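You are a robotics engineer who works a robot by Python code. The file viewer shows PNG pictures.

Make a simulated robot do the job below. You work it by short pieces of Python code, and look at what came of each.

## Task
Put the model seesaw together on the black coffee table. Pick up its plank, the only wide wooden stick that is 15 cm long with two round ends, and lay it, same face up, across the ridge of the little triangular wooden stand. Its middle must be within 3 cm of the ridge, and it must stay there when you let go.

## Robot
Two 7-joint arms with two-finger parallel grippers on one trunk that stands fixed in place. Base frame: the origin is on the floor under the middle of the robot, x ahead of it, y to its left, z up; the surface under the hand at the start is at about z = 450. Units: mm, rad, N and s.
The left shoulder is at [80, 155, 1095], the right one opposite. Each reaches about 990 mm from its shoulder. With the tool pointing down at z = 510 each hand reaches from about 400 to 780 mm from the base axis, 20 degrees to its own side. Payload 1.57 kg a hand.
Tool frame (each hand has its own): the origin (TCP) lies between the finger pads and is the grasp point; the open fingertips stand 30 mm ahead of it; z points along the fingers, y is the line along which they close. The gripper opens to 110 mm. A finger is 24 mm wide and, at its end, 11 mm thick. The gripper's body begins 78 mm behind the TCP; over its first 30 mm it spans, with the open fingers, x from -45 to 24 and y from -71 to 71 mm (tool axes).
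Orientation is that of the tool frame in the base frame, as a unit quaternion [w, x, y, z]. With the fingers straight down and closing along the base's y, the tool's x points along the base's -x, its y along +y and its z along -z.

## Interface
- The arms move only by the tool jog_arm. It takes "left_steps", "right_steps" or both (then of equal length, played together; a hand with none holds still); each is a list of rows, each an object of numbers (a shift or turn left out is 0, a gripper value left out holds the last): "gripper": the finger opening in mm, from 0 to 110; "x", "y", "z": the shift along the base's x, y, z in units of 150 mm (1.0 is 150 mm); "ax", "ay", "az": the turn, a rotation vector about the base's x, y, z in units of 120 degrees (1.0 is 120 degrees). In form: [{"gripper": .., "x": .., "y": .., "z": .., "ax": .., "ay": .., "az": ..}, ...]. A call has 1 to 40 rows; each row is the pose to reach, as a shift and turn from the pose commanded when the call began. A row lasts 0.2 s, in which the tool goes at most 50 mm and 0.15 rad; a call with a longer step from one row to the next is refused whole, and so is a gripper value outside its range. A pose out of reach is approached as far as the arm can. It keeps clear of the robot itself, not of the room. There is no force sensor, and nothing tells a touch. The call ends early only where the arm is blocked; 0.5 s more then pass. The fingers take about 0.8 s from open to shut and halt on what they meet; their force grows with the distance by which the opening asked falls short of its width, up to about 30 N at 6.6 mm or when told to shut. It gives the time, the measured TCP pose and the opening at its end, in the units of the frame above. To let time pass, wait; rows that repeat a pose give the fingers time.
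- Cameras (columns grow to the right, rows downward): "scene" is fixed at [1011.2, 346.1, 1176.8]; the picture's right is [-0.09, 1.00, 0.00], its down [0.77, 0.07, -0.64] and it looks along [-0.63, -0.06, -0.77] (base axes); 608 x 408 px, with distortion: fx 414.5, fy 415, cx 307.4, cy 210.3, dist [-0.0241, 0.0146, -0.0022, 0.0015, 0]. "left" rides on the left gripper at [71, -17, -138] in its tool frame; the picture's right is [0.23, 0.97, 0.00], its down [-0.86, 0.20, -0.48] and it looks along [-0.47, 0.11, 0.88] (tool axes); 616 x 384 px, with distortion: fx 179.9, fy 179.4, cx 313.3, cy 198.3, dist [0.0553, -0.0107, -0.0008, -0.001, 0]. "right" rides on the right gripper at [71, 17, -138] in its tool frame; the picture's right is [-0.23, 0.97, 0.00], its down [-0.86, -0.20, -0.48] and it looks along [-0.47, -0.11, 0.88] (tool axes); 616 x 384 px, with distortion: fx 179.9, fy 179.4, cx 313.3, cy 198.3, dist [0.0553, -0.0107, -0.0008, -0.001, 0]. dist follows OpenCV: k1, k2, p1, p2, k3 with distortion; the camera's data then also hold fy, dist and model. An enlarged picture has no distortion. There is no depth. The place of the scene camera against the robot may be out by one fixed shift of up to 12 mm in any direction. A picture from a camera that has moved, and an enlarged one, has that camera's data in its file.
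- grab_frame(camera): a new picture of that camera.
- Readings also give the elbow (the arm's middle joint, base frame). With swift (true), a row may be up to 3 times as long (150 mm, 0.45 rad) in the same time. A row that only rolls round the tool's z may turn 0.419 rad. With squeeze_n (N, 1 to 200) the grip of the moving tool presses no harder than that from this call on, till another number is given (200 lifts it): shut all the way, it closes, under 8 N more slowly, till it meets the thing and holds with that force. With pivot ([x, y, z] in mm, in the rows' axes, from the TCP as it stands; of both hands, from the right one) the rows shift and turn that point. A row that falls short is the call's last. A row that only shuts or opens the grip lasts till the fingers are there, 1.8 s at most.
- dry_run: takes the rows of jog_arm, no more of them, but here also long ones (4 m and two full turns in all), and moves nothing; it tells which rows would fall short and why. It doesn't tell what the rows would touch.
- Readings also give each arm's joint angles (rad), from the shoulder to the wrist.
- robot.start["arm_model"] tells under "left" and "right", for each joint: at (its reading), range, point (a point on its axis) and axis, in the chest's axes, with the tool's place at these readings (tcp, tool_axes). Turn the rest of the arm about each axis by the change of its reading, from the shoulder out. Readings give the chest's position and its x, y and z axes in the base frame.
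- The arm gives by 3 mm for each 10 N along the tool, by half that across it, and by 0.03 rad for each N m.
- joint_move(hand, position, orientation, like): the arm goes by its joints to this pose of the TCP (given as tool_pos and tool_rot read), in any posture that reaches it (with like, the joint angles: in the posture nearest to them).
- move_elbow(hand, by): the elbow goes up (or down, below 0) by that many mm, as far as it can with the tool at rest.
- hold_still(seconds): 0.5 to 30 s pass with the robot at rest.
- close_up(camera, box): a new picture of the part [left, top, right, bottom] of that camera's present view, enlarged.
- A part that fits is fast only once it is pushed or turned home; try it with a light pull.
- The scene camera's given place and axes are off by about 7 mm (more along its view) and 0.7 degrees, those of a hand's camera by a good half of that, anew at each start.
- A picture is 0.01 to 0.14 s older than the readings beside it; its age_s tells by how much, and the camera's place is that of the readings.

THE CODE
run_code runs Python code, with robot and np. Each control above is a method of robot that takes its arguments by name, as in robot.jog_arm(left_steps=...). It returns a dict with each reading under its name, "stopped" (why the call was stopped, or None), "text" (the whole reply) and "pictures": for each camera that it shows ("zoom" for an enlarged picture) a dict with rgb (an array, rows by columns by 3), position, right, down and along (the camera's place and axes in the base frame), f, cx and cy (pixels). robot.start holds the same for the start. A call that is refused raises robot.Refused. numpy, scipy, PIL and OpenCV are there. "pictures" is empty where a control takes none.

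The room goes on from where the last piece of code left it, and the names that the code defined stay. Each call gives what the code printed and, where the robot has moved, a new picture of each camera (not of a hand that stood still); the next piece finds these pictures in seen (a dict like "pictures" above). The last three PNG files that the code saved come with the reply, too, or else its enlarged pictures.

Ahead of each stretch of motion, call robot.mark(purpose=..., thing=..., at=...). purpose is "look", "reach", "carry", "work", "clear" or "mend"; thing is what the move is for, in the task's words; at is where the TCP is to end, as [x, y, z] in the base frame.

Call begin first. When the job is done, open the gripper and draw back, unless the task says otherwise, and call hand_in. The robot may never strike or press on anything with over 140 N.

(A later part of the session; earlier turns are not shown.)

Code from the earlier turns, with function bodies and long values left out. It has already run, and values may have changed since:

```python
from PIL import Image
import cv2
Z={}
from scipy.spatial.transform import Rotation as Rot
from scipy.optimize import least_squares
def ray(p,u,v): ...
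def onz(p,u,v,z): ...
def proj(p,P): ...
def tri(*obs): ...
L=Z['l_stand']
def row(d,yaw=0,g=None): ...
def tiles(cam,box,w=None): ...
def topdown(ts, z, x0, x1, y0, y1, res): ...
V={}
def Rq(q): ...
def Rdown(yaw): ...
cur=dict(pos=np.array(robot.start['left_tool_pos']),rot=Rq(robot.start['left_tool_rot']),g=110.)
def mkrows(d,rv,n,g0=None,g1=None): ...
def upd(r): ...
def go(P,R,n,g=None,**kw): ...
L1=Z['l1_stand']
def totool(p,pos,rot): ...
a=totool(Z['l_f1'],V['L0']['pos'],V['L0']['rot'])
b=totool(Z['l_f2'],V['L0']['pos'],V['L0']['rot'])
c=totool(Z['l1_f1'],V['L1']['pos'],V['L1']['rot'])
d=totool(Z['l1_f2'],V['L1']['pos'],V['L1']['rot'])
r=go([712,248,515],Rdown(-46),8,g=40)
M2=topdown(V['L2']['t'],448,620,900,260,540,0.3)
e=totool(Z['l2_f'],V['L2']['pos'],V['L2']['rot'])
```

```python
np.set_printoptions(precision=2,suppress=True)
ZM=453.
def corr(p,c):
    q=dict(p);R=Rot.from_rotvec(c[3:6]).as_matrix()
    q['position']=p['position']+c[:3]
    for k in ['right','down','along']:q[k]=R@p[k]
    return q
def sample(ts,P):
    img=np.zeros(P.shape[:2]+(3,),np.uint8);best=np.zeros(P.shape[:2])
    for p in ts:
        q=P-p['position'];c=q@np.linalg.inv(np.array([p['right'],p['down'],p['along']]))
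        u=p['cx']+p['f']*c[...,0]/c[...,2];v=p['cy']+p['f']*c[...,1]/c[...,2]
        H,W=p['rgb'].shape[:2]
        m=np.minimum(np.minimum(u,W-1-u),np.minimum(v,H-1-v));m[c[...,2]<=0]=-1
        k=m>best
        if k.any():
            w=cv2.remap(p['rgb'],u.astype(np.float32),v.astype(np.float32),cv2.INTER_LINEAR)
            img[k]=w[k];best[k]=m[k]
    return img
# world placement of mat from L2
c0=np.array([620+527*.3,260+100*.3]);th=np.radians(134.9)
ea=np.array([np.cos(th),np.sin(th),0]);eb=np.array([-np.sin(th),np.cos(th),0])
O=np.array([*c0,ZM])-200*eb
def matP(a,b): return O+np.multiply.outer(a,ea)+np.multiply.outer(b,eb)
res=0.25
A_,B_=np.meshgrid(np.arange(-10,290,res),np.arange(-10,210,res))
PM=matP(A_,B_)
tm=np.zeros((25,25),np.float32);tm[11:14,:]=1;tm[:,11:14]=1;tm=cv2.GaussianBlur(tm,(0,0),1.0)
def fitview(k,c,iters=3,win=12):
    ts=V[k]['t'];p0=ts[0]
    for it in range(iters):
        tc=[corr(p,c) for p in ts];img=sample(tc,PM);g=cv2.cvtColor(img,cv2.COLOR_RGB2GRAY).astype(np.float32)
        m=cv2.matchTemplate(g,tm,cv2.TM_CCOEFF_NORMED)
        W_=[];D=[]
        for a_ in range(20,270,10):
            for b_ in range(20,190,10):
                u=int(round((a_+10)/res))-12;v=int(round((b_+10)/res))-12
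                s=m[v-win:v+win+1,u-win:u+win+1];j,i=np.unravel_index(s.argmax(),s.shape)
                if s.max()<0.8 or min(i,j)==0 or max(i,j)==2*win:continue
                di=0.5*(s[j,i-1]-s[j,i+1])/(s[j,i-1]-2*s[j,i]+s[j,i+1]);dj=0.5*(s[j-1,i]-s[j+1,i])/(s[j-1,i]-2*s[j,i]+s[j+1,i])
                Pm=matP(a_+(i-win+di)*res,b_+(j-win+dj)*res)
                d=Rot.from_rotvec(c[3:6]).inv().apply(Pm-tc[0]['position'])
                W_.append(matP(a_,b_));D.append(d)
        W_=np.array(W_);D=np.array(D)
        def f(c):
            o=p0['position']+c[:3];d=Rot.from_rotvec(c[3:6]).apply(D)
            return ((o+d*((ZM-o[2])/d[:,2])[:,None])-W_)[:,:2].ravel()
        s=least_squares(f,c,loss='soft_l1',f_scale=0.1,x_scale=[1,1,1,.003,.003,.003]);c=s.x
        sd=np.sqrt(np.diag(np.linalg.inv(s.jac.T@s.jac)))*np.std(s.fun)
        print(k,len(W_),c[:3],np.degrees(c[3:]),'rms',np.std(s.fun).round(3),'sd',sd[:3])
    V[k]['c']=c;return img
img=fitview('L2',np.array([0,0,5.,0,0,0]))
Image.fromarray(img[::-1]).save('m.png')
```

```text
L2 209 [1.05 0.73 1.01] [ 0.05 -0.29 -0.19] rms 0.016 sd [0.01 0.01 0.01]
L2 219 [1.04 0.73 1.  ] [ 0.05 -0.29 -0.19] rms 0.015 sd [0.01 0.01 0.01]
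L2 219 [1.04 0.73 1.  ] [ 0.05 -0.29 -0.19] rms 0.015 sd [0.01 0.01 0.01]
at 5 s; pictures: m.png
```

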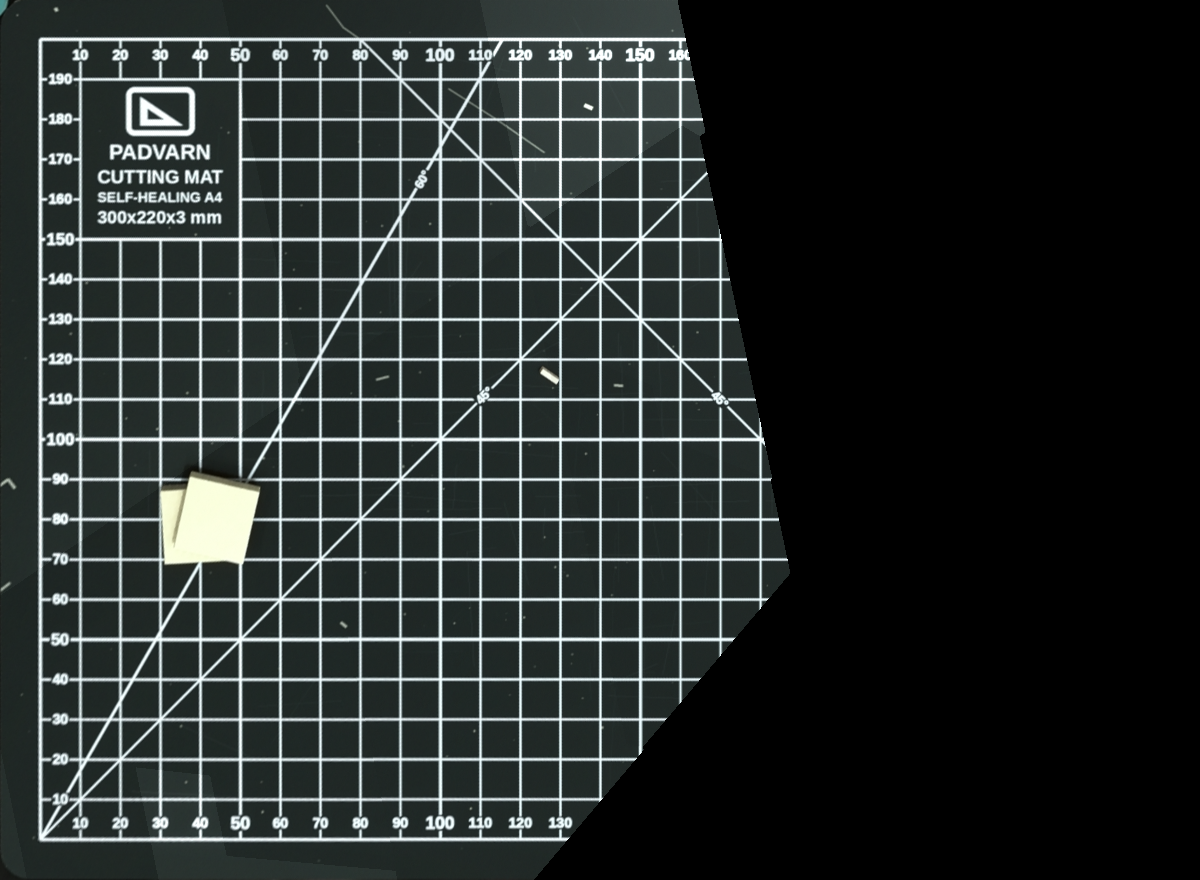

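```python
def init(k,pts):
    p0=V[k]['t'][0]
    D=np.array([np.array([300+v*.7,50+u*.7,452])-p0['position'] for (u,v),ab in pts]);W_=np.array([matP(*ab) for _,ab in pts])
    def f(c):
        o=p0['position']+c[:3];d=Rot.from_rotvec(c[3:6]).apply(D)
        return np.r_[((o+d*((ZM-o[2])/d[:,2])[:,None])-W_)[:,:2].ravel(),c[:3]/20,c[3:]/0.03]
    return least_squares(f,np.zeros(6)).x
ims=[]
ims.append(fitview('S',init('S',[((342,648),(0.,200.)),((619,364),(280.,200.)),((820,563),(280.,0.))])))
ims.append(fitview('L1',init('L1',[((629,397),(280.,200.)),((548,599),(140.,140.)),((831,598),(280.,0.))])))
ims.append(fitview('L0',init('L0',[((631,394),(280.,200.))])))
ims.append(fitview('R0',init('R0',[((339,669),(0.,200.)),((536,590),(140.,140.))])))
ims=[cv2.resize(i[::-1],None,fx=.5,fy=.5,interpolation=cv2.INTER_AREA) for i in ims]
Image.fromarray(np.vstack([np.hstack(ims[:2]),np.hstack(ims[2:])])).save('m.png')
```

```text
S 338 [20.07 -3.13 12.49] [ 0.17 -0.64 -0.68] rms 0.027 sd [0.06 0.07 0.04]
S 340 [20.09 -3.17 12.47] [ 0.18 -0.64 -0.68] rms 0.027 sd [0.06 0.07 0.04]
S 340 [20.09 -3.17 12.46] [ 0.18 -0.64 -0.68] rms 0.027 sd [0.06 0.07 0.04]
L1 118 [ 1.46 -1.96 -0.08] [ 0.18 -0.21 -0.31] rms 0.018 sd [0.02 0.02 0.02]
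L1 118 [ 1.47 -1.96 -0.07] [ 0.18 -0.21 -0.31] rms 0.017 sd [0.02 0.02 0.02]
L1 118 [ 1.47 -1.96 -0.07] [ 0.18 -0.21 -0.31] rms 0.017 sd [0.02 0.02 0.02]
L0 51 [ 3.4  -4.28  1.79] [ 0.29 -0.11 -0.21] rms 0.024 sd [0.12 0.17 0.14]
L0 51 [ 3.41 -4.26  1.8 ] [ 0.29 -0.11 -0.21] rms 0.024 sd [0.12 0.17 0.14]
L0 51 [ 3.41 -4.26  1.79] [ 0.29 -0.11 -0.21] rms 0.024 sd [0.12 0.17 0.14]
R0 312 [ 4.59 -0.53  9.39] [-0.08 -0.01 -0.25] rms 0.018 sd [0.02 0.01 0.01]
R0 313 [ 4.59 -0.53  9.39] [-0.08 -0.01 -0.25] rms 0.017 sd [0.01 0.01 0.01]
R0 313 [ 4.59 -0.53  9.39] [-0.08 -0.01 -0.25] rms 0.017 sd [0.01 0.01 0.01]
at 5 s; pictures: m.png
```

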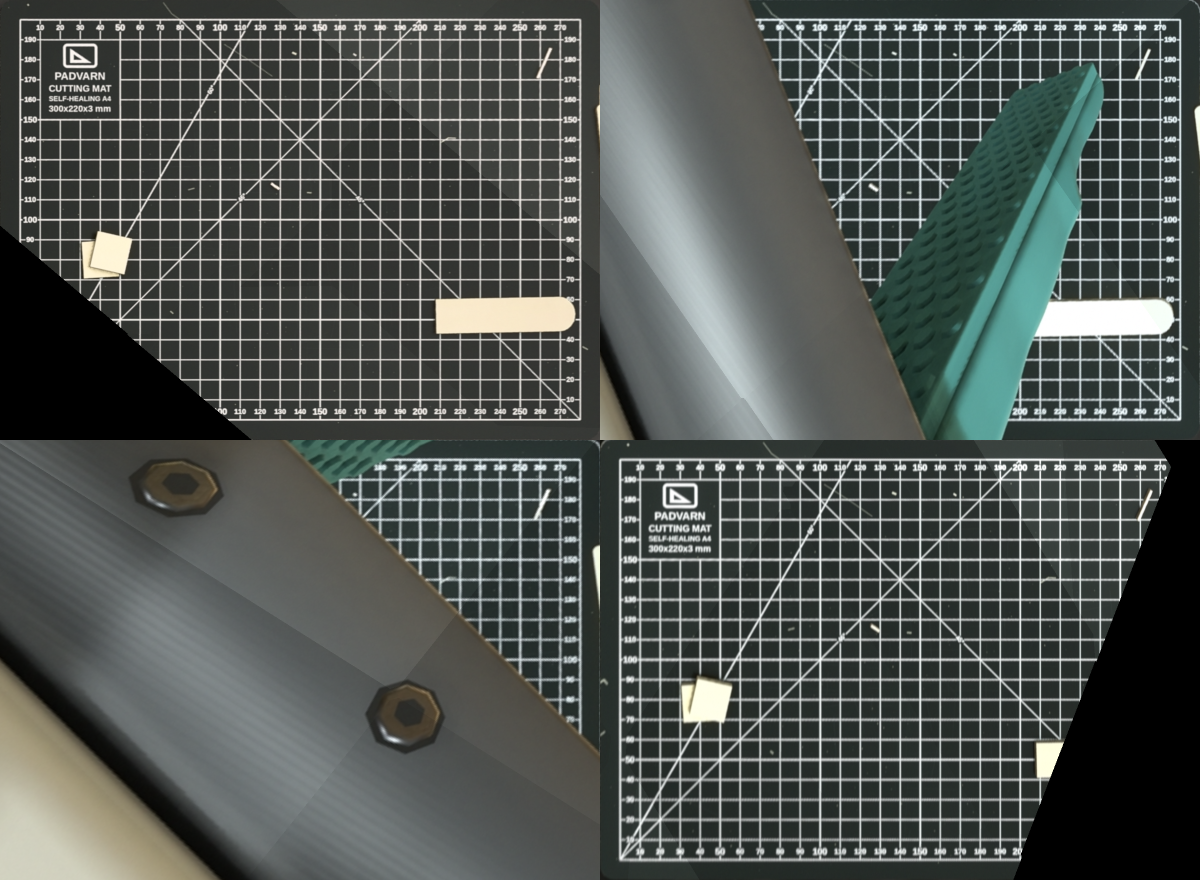

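```python
def C(k,v): return corr(Z[k],V[v]['c'])
S=C('s_stand','S');L=C('l_stand','L0');L1=C('l1_stand','L1')
for n,s_,a_,b_ in [('fl',(171,228),(159,199),(198,157)),('fr',(426,186),(385,48),(359,146)),('nr',(456,278),(454,183),(378,222)),('nl',(197,320),(230,326),(222,233)),('ridge far',(295,126),(221,106),(228,162)),('ridge near',(324,218),(297,247),(253,243))]:
    print(n,tri((S,*s_),(L1,*a_),(L,*b_)))
SP=C('s_pl','S');RP=C('r_pl','R0');F2=C('l2_f','L2');SM=C('s_mid','S')
print('seat c',tri((SP,410,113),(RP,331,126)))
print('seat c2',tri((SP,438,150),(RP,369,163)))
print('strip',tri((F2,208,172),(RP,220,239)),tri((F2,194,233),(RP,186,275)))
# fingers by opening
a=totool(Z['l_f1'],V['L0']['pos'],V['L0']['rot'])
def camray(p,u,v): return np.array([(u-p['cx'])/p['f'],(v-p['cy'])/p['f'],1])
obsF={'Lc':[(109.8,Z['l_f1'],401,77),(69.95,Z['l1_f1'],373,96),(40.2,Z['l2_f'],189,80)],
'Rc':[(109.8,Z['l_f2'],196,71),(69.95,Z['l1_f2'],226,82),(40.2,Z['l2_f'],443,135)],
'Rb':[(109.8,Z['l_f2'],163,150),(69.95,Z['l1_f2'],169,222),(40.2,Z['l2_f'],402,255)],
'Ln':[(109.8,Z['l_f1'],385,72),(69.95,Z['l1_f1'],348,89),(40.2,Z['l2_f'],169,73)],
'Rn':[(109.8,Z['l_f2'],211,73),(69.95,Z['l1_f2'],250,85),(40.2,Z['l2_f'],462,137)]}
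names=list(obsF)
def f(x):
    ey=np.array([0.974,0.199+x[0],0.108+x[1]]);ey/=np.linalg.norm(ey);out=[]
    for i,n in enumerate(names):
        for g,p,u,v in obsF[n]:
            P=x[2+3*i:5+3*i]+ey*(g-40.2)/2*(-1 if n[0]=='L' else 1)
            out+=list((P[:2]/P[2]-camray(p,u,v)[:2])*1000)
    return np.array(out)
s=least_squares(f,np.r_[0,0,np.tile([0,-20,175.],5)]);print(s.x[:2],np.std(s.fun))
FP={n:s.x[2+3*i:5+3*i] for i,n in enumerate(names)}
Rc=np.array([F2['right'],F2['down'],F2['along']]).T
for n in names:print(n,FP[n],F2['position']+Rc@FP[n])
Ftop=topdown([corr(p,V['L2']['c']) for p in V['L2']['t']],453.4,660,800,160,300,0.15)
Stop=topdown([SP],453.4,660,800,160,300,0.15)
Image.fromarray(Ftop).save('ft.png');Image.fromarray(Stop).save('st.png')
```

```text
fl (array([431.86, 336.1 , 451.38]), [np.float64(0.03), np.float64(0.04), np.float64(0.04)])
fr (array([420.71, 373.46, 451.17]), [np.float64(0.15), np.float64(0.29), np.float64(0.3)])
nr (array([437.62, 378.34, 451.21]), [np.float64(0.07), np.float64(0.11), np.float64(0.16)])
nl (array([448.72, 340.88, 451.33]), [np.float64(0.05), np.float64(0.12), np.float64(0.08)])
ridge far (array([426.7 , 353.04, 470.71]), [np.float64(0.29), np.float64(0.06), np.float64(0.32)])
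ridge near (array([443.74, 358.02, 470.93]), [np.float64(0.29), np.float64(0.27), np.float64(0.32)])
seat c (array([693.32, 256.19, 454.18]), [np.float64(0.02), np.float64(0.02)])
seat c2 (array([706.8 , 267.78, 454.69]), [np.float64(0.21), np.float64(0.21)])
strip (array([721.  , 225.05, 451.39]), [np.float64(0.2), np.float64(0.2)]) (array([730.69, 214.63, 450.88]), [np.float64(0.04), np.float64(0.04)])
[-0.01  0.04] 0.7431737900996266
Lc [-14.55 -27.52 179.8 ] [694.99 241.1  481.39]
Rc [ 26.73 -18.7  181.02] [724.54 271.05 484.92]
Rb [ 20.79   0.48 188.56] [738.37 254.86 487.54]
Ln [-17.51 -28.2  177.75] [692.03 239.49 482.83]
Rn [ 29.27 -18.05 178.01] [725.18 273.64 487.89]
at 5 s; pictures: ft.png, st.png
```

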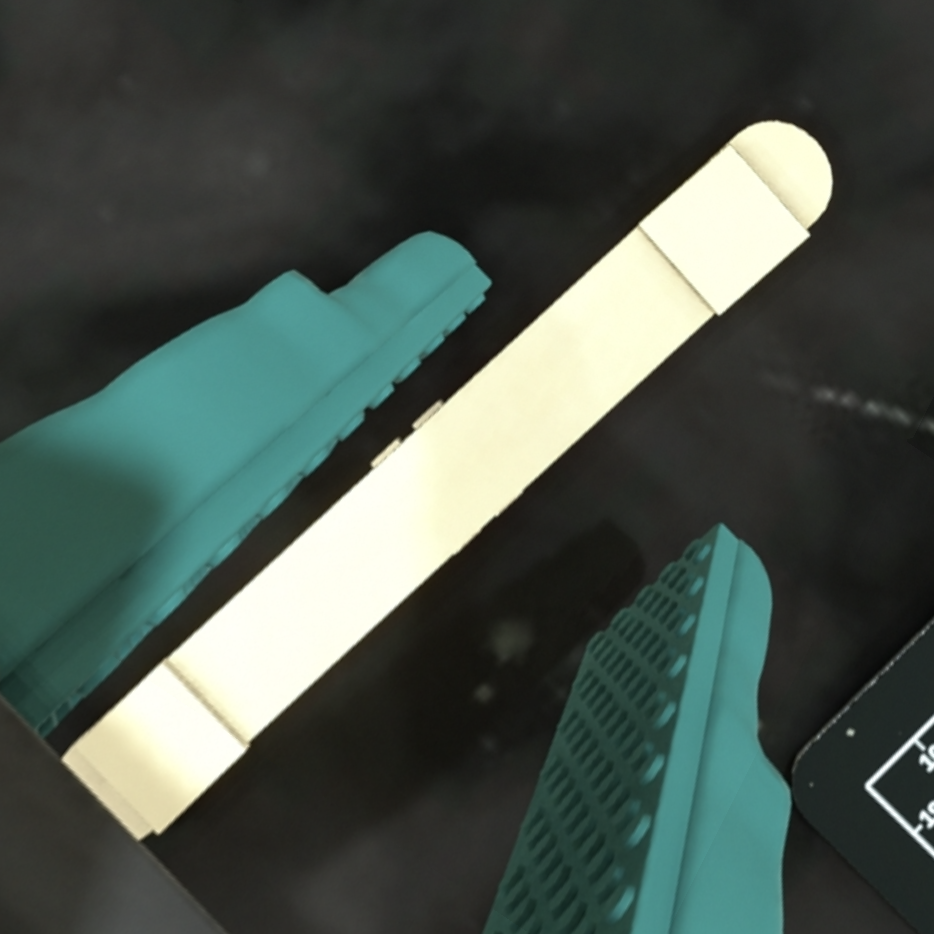

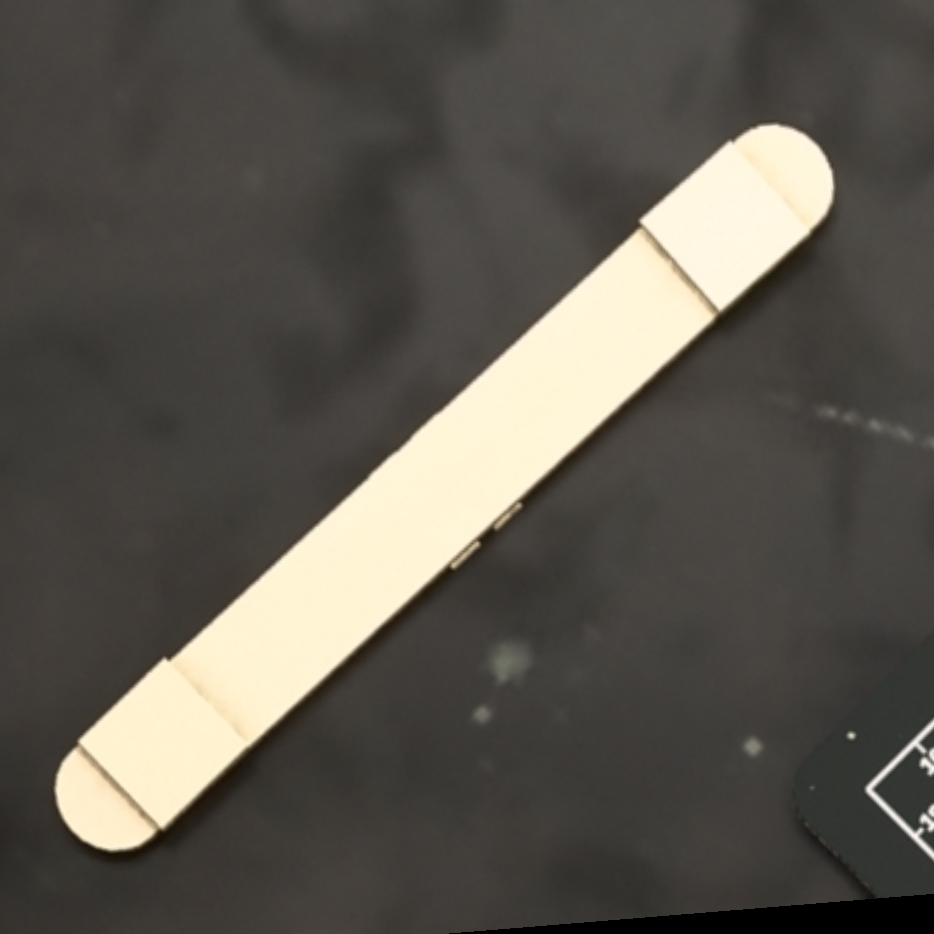

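```python
Z['s2_t']=robot.close_up(camera='scene',box=[246,294,298,329])['pictures']['zoom']
V['R2']=dict(t=tiles('right',[370,60,600,220]))
fitview('R2',V['R0']['c'].copy(),2)
Z['r2_t']=robot.close_up(camera='right',box=[370,100,490,175])['pictures']['zoom']
Z['s2_t']=robot.close_up(camera='scene',box=[246,298,298,337])['pictures']['zoom']
for k in ['s2_t','r2_t']:
    Image.fromarray(cv2.resize(Z[k]['rgb'],None,fx=2,fy=2,interpolation=cv2.INTER_CUBIC)).save(k+'.png')
Image.fromarray(cv2.resize(Z['l2_f']['rgb'],None,fx=2,fy=2,interpolation=cv2.INTER_CUBIC)).save('l2f.png')
```

```text
R2 170 [ 4.55 -0.47  9.44] [-0.09 -0.02 -0.26] rms 0.018 sd [0.02 0.01 0.03]
R2 170 [ 4.55 -0.47  9.44] [-0.09 -0.02 -0.26] rms 0.018 sd [0.02 0.01 0.03]
at 5 s; pictures: s2_t.png, r2_t.png, l2f.png
```

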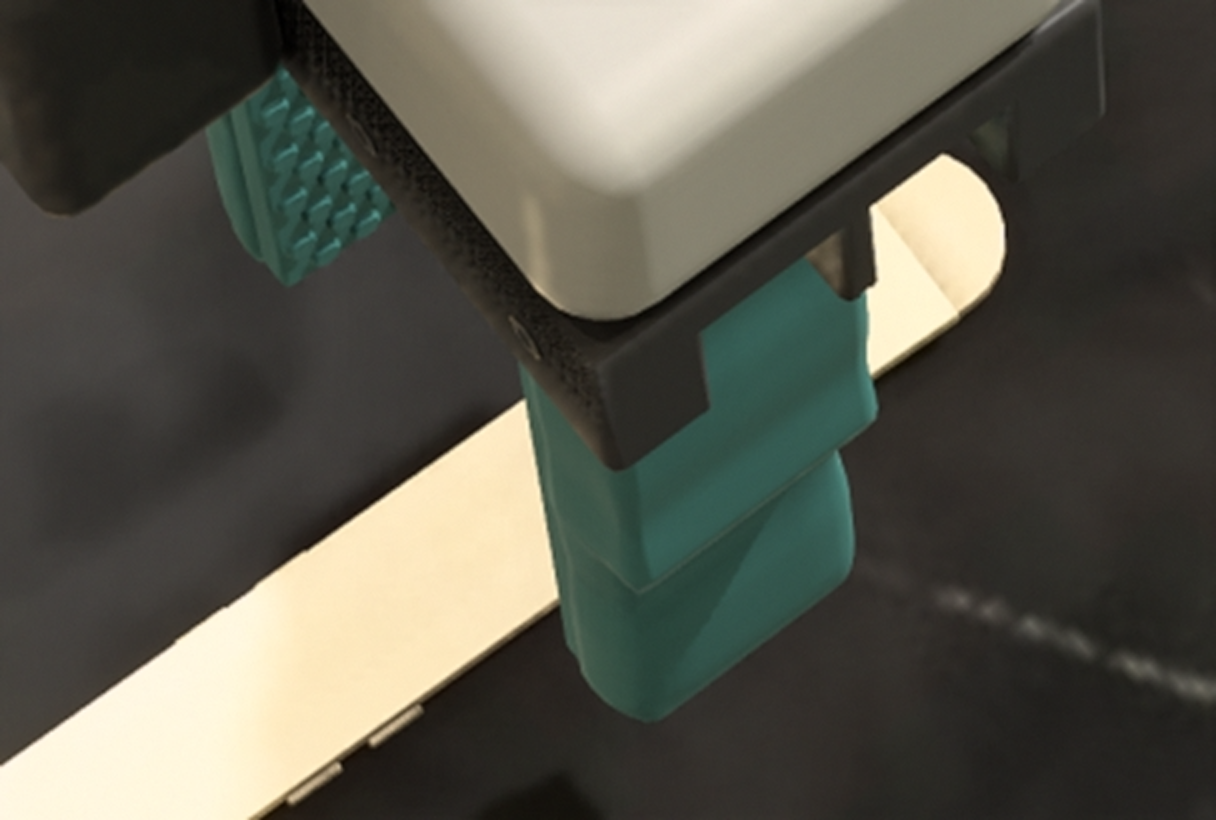

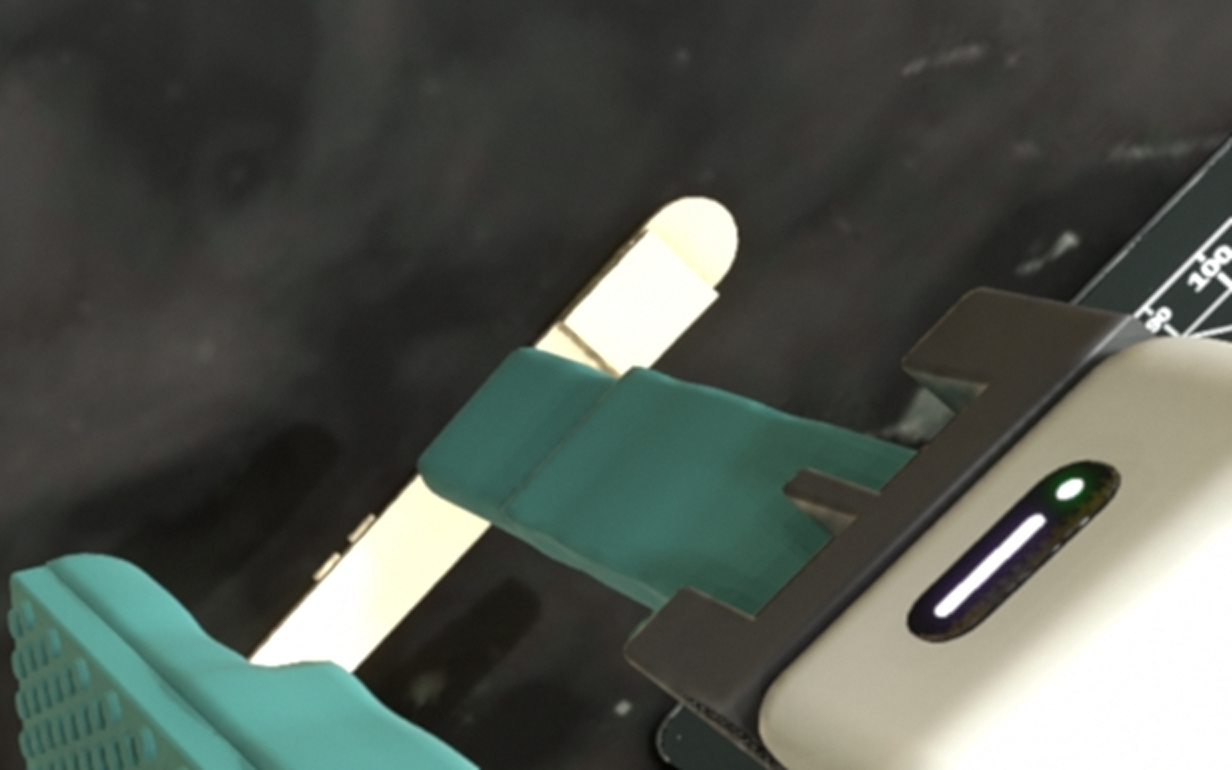

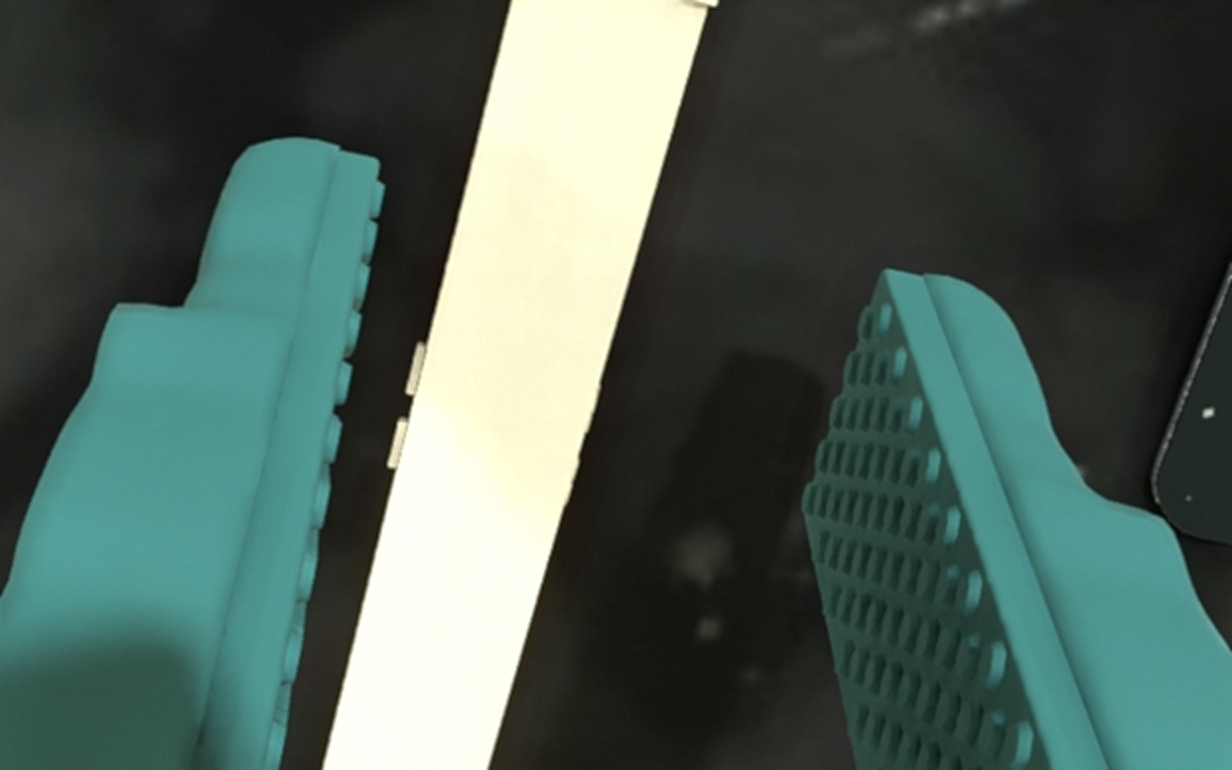

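```python
ST=C('s2_t','S');RT=C('r2_t','R2')
h=lambda u,v:((u+.5)/2-.5,(v+.5)/2-.5)
print('step -y',tri((F2,*h(117,305)),(RT,*h(636,367))))
print('step +y',tri((F2,*h(1165,517)),(ST,*h(876,412))))
ex=np.array([np.cos(np.radians(133.7)),np.sin(np.radians(133.7)),0]);ey=np.array([ex[1],-ex[0],0])
T0=np.array([710,247,0.])
loc=lambda P:np.array([(P-T0)@ex,(P-T0)@ey,P[2]])
for z in [480,482,483,484,485,486,488]:
    print(z,'-y:',loc(onz(F2,*h(379,158),z)),loc(onz(ST,*h(290,287),z)),' +y:',loc(onz(F2,*h(886,269),z)),loc(onz(ST,*h(568,648),z)),loc(onz(F2,*h(806,514),z)))
# plank in same local frame
ZP=452.9
print('edges',[loc(onz(F2,*h(*q),ZP)) for q in [(511,0),(323,769),(706,10),(488,769)]])
print('strips',[loc(onz(F2,*h(*q),451.3)) for q in [(417,342),(406,392),(400,419),(388,466)]])
print('strips S',[loc(onz(ST,*h(*q),451.3)) for q in [(421,705),(369,739),(339,764),(287,798)]])
print('ends',[loc(onz(SP,*q,ZP)) for q in [(488,89),(122,352)]])
print('cam',loc(F2['position']))
```

```text
step -y (array([683.46, 231.82, 520.72]), [np.float64(0.12), np.float64(0.12)])
step +y (array([734.73, 281.3 , 520.86]), [np.float64(0.01), np.float64(0.01)])
480 -y: [  5.73 -14.88 480.  ] [-15.56 -15.97 480.  ]  +y: [  5.57  28.31 480.  ] [-15.96  26.37 480.  ] [-18.53  28.31 480.  ]
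482 -y: [  6.48 -14.89 482.  ] [-15.95 -15.09 482.  ]  +y: [  6.33  27.79 482.  ] [-16.35  27.14 482.  ] [-17.5  27.8 482. ]
483 -y: [  6.85 -14.9  483.  ] [-16.14 -14.64 483.  ]  +y: [  6.7   27.53 483.  ] [-16.54  27.52 483.  ] [-16.98  27.54 483.  ]
484 -y: [  7.23 -14.91 484.  ] [-16.33 -14.2  484.  ]  +y: [  7.08  27.27 484.  ] [-16.74  27.91 484.  ] [-16.47  27.28 484.  ]
485 -y: [  7.6  -14.92 485.  ] [-16.53 -13.76 485.  ]  +y: [  7.45  27.01 485.  ] [-16.93  28.29 485.  ] [-15.95  27.02 485.  ]
486 -y: [  7.98 -14.93 486.  ] [-16.72 -13.31 486.  ]  +y: [  7.83  26.75 486.  ] [-17.12  28.67 486.  ] [-15.44  26.76 486.  ]
488 -y: [  8.73 -14.95 488.  ] [-17.11 -12.43 488.  ]  +y: [  8.58  26.23 488.  ] [-17.51  29.44 488.  ] [-14.41  26.24 488.  ]
edges [array([ 13.13,  -5.8 , 452.9 ]), array([-75.03,  -7.38, 452.9 ]), array([ 16.2 ,  11.75, 452.9 ]), array([-71.06,  10.24, 452.9 ])]
strips [array([-23.07,  -7.35, 451.3 ]), array([-28.73,  -7.35, 451.3 ]), array([-31.84,  -7.35, 451.3 ]), array([-37.4 ,  -7.51, 451.3 ])]
strips S [array([-23.67,  11.43, 451.3 ]), array([-29.05,  11.09, 451.3 ]), array([-32.43,  11.3 , 451.3 ]), array([-37.76,  10.96, 451.3 ])]
ends [array([ 45.87,   3.97, 452.9 ]), array([-106.95,    2.3 ,  452.9 ])]
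cam [ 70.28 -16.32 652.2 ]
at 5 s; pictures: none, as the robot has not moved
```

```python
def rel(d,yaw=0,n=3,g=None,rv=None,**kw):
    rv=np.array([0,0,np.radians(yaw)]) if rv is None else rv
    r=robot.jog_arm(left_steps=mkrows(d,rv,n,cur['g'],g),**kw)
    if g is not None:cur['g']=g
    upd(r);return r
d=-3.6*ex-3.8*ey+np.array([0,0,-32.0])
robot.mark(purpose='reach',thing='plank',at=[float(x) for x in cur['pos']+d])
r=rel(d,-0.9,4,g=30)
V['L3']=dict(t=tiles('left',[380,20,600,230]),pos=r['left_tool_pos'],rot=r['left_tool_rot'])
fitview('L3',V['L2']['c'].copy(),2)
Z['l3_f']=robot.close_up(camera='left',box=[268,158,368,220])['pictures']['zoom']
Z['s3_t']=robot.close_up(camera='scene',box=[240,302,292,341])['pictures']['zoom']
for k in ['l3_f','s3_t']:
    Image.fromarray(cv2.resize(Z[k]['rgb'],None,fx=2,fy=2,interpolation=cv2.INTER_CUBIC)).save(k+'.png')
F3=C('l3_f','L3');print(loc(F3['position']),loc(F3['position'])-loc(F2['position']))
```

```text
time: 6.9
left_tool_pos: [712.0, 242.2, 481.1]
left_tool_rot: [0.003, 0.399, 0.917, 0.0]
left_gripper_width: 29.9
left_joint angles: [0.239, 1.801, 0.038, 0.565, -0.281, 0.747, -0.867]
left_elbow: [444.6, 218.8, 956.7]
right_tool_pos: [665.0, 65.3, 647.3]
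right_tool_rot: [-0.002, 0.0, 1.0, -0.001]
right_gripper_width: 110.0
right_joint angles: [-0.339, 1.374, -0.052, 1.21, -0.176, 0.616, 0.473]
right_elbow: [446.0, -31.8, 1153.3]
left joints allow a turn about the tool's z of: [2.269, -4.189]
chest position: [84.7, 0.6, 1094.4]
chest axes: [[1.0, 0.0, -0.0044], [0.0, 1.0, -0.0009], [0.0044, 0.0009, 1.0]]
L3 139 [ 0.65 -1.26  0.16] [ 0.16 -0.21 -0.25] rms 0.01 sd [0.01 0.01 0.01]
L3 165 [ 0.65 -1.26  0.16] [ 0.15 -0.21 -0.25] rms 0.009 sd [0.   0.   0.01]
[ 67.1  -16.59 620.56] [ -3.19  -0.27 -31.64]
at 7 s; pictures: scene, left, l3_f.png, s3_t.png
```

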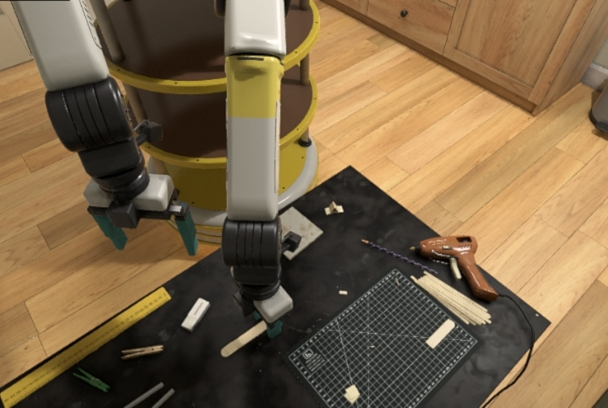

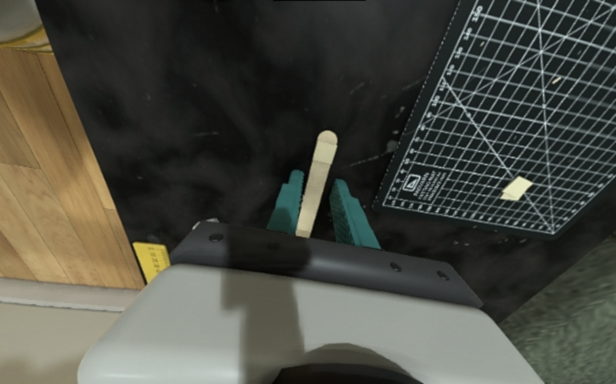

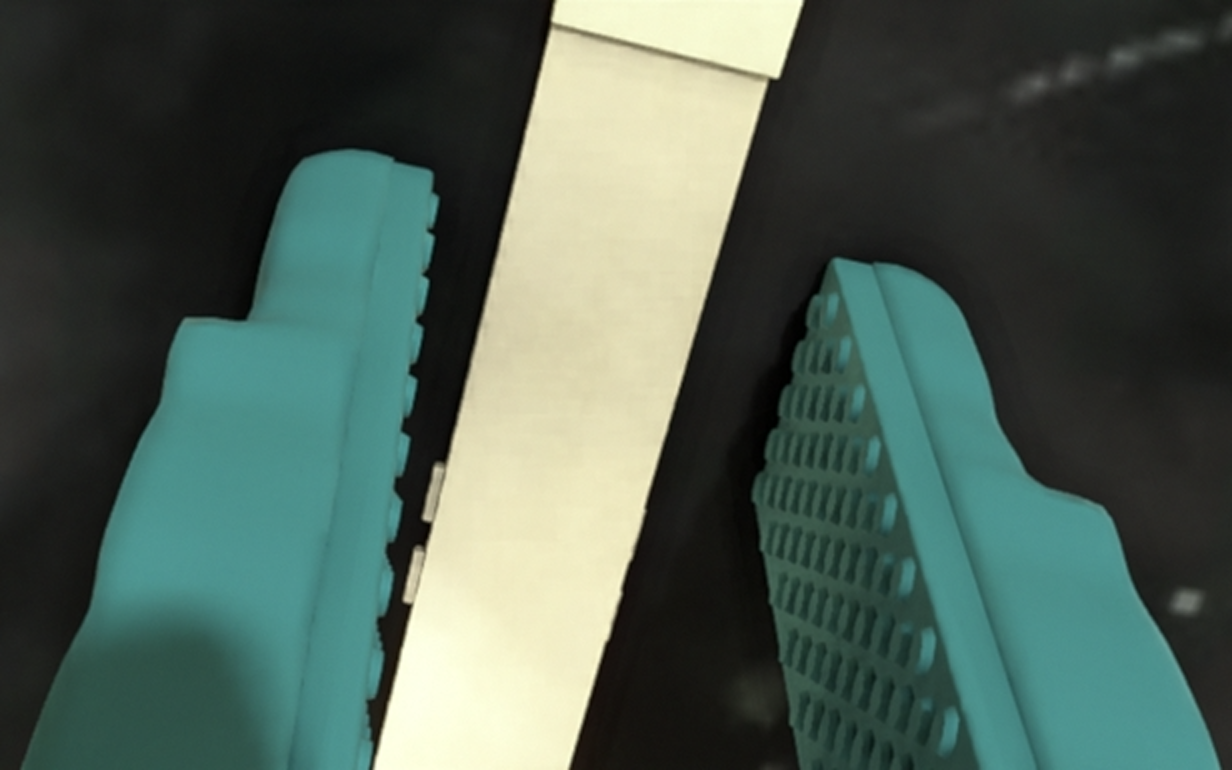

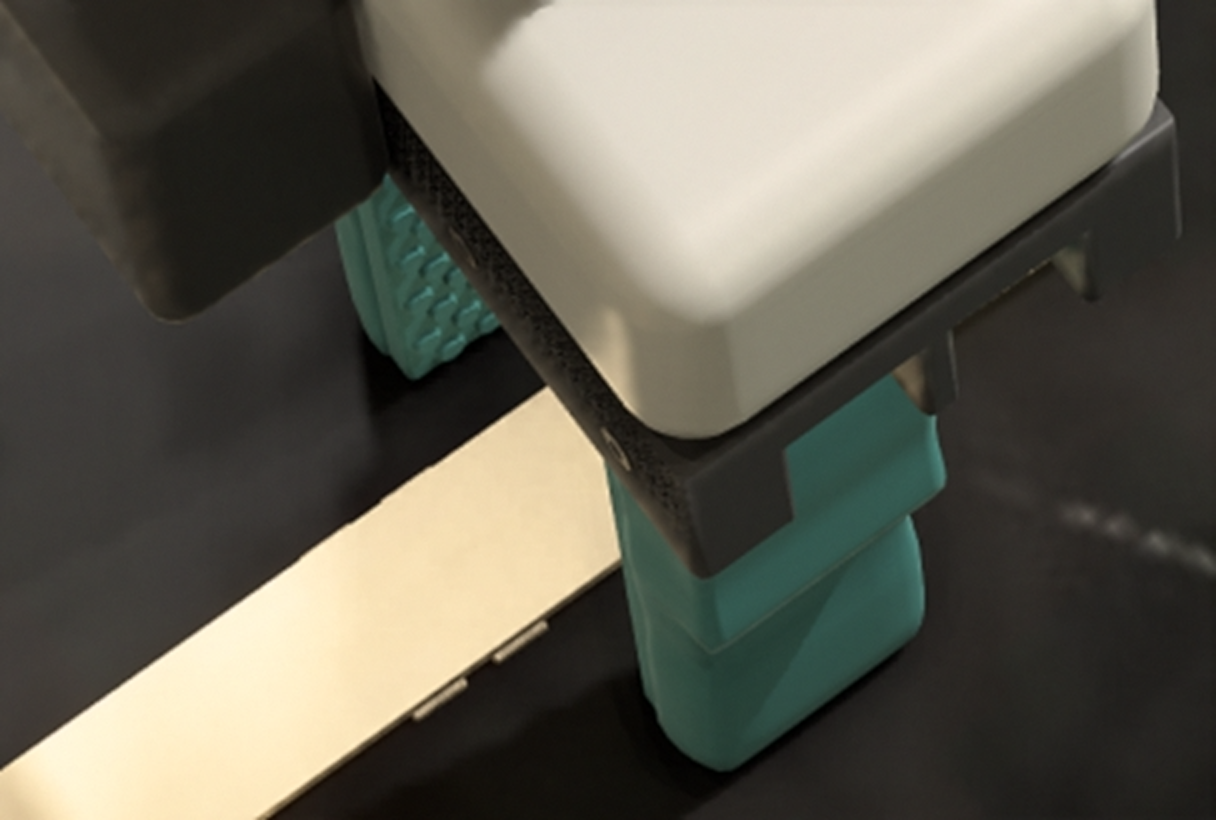

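```python
ST3=C('s3_t','S')
print('step +y',tri((F3,*h(1108,508)),(ST3,*h(945,483))))
for z in [450,451,452,453]:
    print(z,'-y:',loc(onz(F3,*h(433,171),z)),loc(onz(ST3,*h(415,379),z)),' +y:',loc(onz(F3,*h(835,258),z)),loc(onz(ST3,*h(646,697),z)))
print('edges',[loc(onz(F3,*h(*q),ZP)) for q in [(551,30),(374,769),(768,80),(570,769)]])
# rigid transfer of finger points from view 2
def camR(p): return np.array([p['right'],p['down'],p['along']]).T
def xfer(P,pa,pb): return pb['position']+camR(pb)@np.linalg.solve(camR(pa),P-pa['position'])
TIPC=T0-4.9*ex+6.35*ey+np.array([0,0,482.7])
print(loc(xfer(TIPC,F2,F3)),loc(xfer(TIPC+15*ey,F2,F3)),loc(xfer(TIPC+12*ex,F2,F3)))
```

```text
step +y (array([734.45, 274.5 , 487.9 ]), [np.float64(0.56), np.float64(0.56)])
450 -y: [  2.52 -12.33 450.  ] [-19.55 -15.19 450.  ]  +y: [  1.98  21.57 450.  ] [-20.64  22.19 450.  ]
451 -y: [  2.9  -12.35 451.  ] [-19.73 -14.77 451.  ]  +y: [  2.36  21.35 451.  ] [-20.82  22.57 451.  ]
452 -y: [  3.28 -12.38 452.  ] [-19.91 -14.34 452.  ]  +y: [  2.74  21.12 452.  ] [-21.    22.94 452.  ]
453 -y: [  3.65 -12.4  453.  ] [-20.09 -13.92 453.  ]  +y: [  3.12  20.9  453.  ] [-21.17  23.31 453.  ]
edges [array([ 16.81,  -5.61, 452.9 ]), array([-54.86,  -7.02, 452.9 ]), array([ 16.44,  11.78, 452.9 ]), array([-51.11,  10.67, 452.9 ])]
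[ -8.83   4.27 451.16] [ -9.07  19.27 451.11] [  3.17   4.46 451.13]
at 7 s; pictures: none, as the robot has not moved
```

```python
g=robot.grab_frame(camera='scene');print(g['text'])
Z['l3_fb']=robot.close_up(camera='left',box=[268,158,368,220])['pictures']['zoom']
Z['s3_tb']=robot.close_up(camera='scene',box=[240,302,292,341])['pictures']['zoom']
for k in ['l3_f','s3_t','l3_fb','s3_tb']:print(k,Z[k]['age_s'],Z[k]['position'],Z[k]['f'],Z[k]['cx'],Z[k]['cy'])
for k in ['l3_fb','s3_tb']:
    Image.fromarray(cv2.resize(Z[k]['rgb'],None,fx=2,fy=2,interpolation=cv2.INTER_CUBIC)).save(k+'.png')
```

```text
taken
l3_f 0.027 [651.  285.3 620.4] 1112.7 278.9 249.8
s3_t 0.056 [1011.2  346.1 1176.8] 4311.6 736.7 -955.9
l3_fb 0.027 [651.  285.3 620.4] 1112.7 278.9 249.8
s3_tb 0.056 [1011.2  346.1 1176.8] 4311.6 736.7 -955.9
at 7 s; pictures: l3_fb.png, s3_tb.png
```

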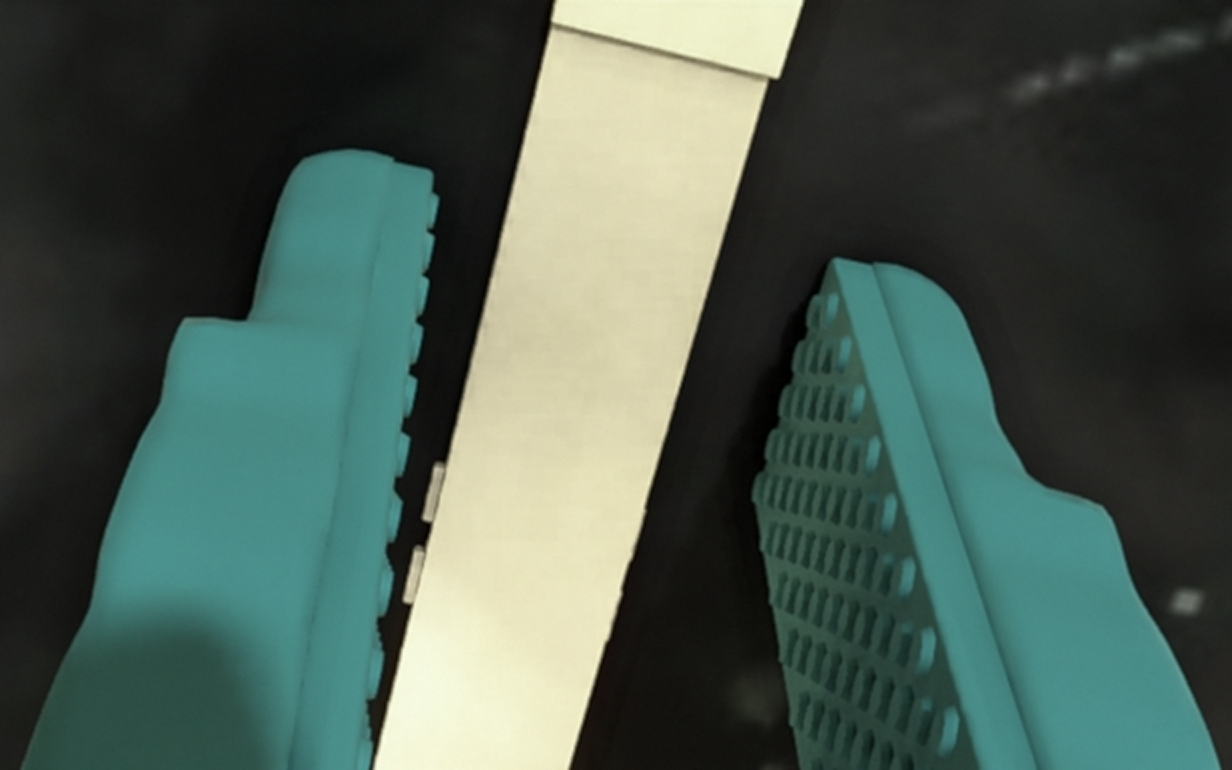

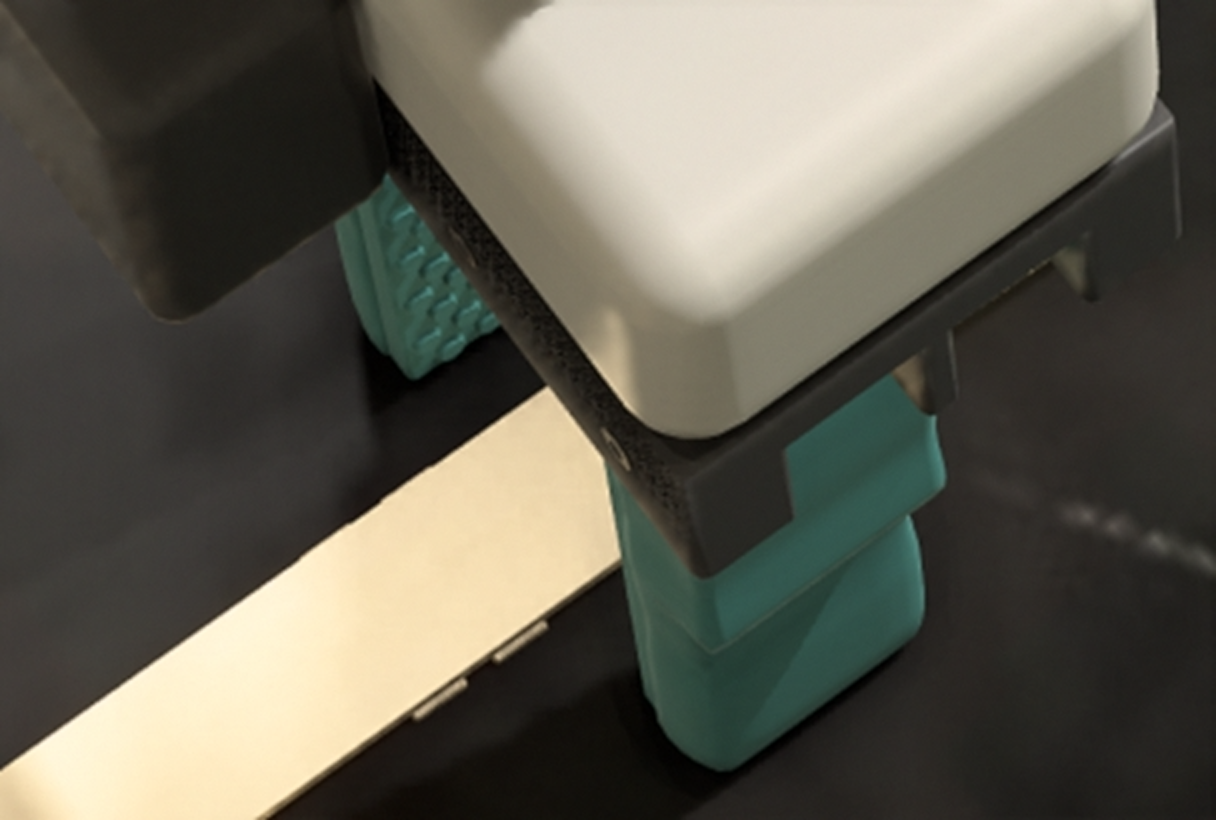

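```python
d=-1.7*ey+np.array([0,0,-0.8])
robot.mark(purpose='reach',thing='plank',at=[float(x) for x in cur['pos']+d])
r=robot.jog_arm(left_steps=[row(d,0,25),row(d,0,0)],squeeze_n=10);cur['g']=0;upd(r)
V['L4']=dict(t=tiles('left',[380,20,600,230]),pos=r['left_tool_pos'],rot=r['left_tool_rot'])
fitview('L4',V['L3']['c'].copy(),2)
Z['l4_f']=robot.close_up(camera='left',box=[268,158,368,220])['pictures']['zoom']
Z['l4_p']=robot.close_up(camera='left',box=[225,125,405,237])['pictures']['zoom']
Z['s4_t']=robot.close_up(camera='scene',box=[240,302,292,341])['pictures']['zoom']
for k in ['l4_f','s4_t']:
    Image.fromarray(cv2.resize(Z[k]['rgb'],None,fx=2,fy=2,interpolation=cv2.INTER_CUBIC)).save(k+'.png')
F4=C('l4_f','L4');print(loc(xfer(TIPC,F2,F4)))
```

```text
time: 9.1
left_tool_pos: [708.4, 242.7, 482.0]
left_tool_rot: [0.001, 0.4, 0.917, 0.002]
left_gripper_width: 17.0
left_joint angles: [0.236, 1.791, 0.033, 0.593, -0.284, 0.731, -0.857]
left_elbow: [445.0, 221.4, 960.7]
right_tool_pos: [665.0, 65.3, 647.3]
right_tool_rot: [-0.002, 0.0, 1.0, -0.001]
right_gripper_width: 110.0
right_joint angles: [-0.339, 1.374, -0.052, 1.21, -0.176, 0.616, 0.473]
right_elbow: [446.0, -31.8, 1153.3]
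left joints allow a turn about the tool's z of: [2.269, -4.189]
chest position: [84.7, 0.6, 1094.4]
chest axes: [[1.0, 0.0, -0.0043], [0.0, 1.0, -0.0008], [0.0043, 0.0008, 1.0]]
L4 106 [ 0.64 -1.53  2.79] [ 0.18 -0.14 -0.24] rms 0.009 sd [0.01 0.01 0.01]
L4 163 [ 0.63 -1.54  2.76] [ 0.18 -0.15 -0.25] rms 0.008 sd [0.   0.   0.01]
[ -8.07   1.18 450.83]
at 9 s; pictures: scene, left, l4_f.png, s4_t.png
```

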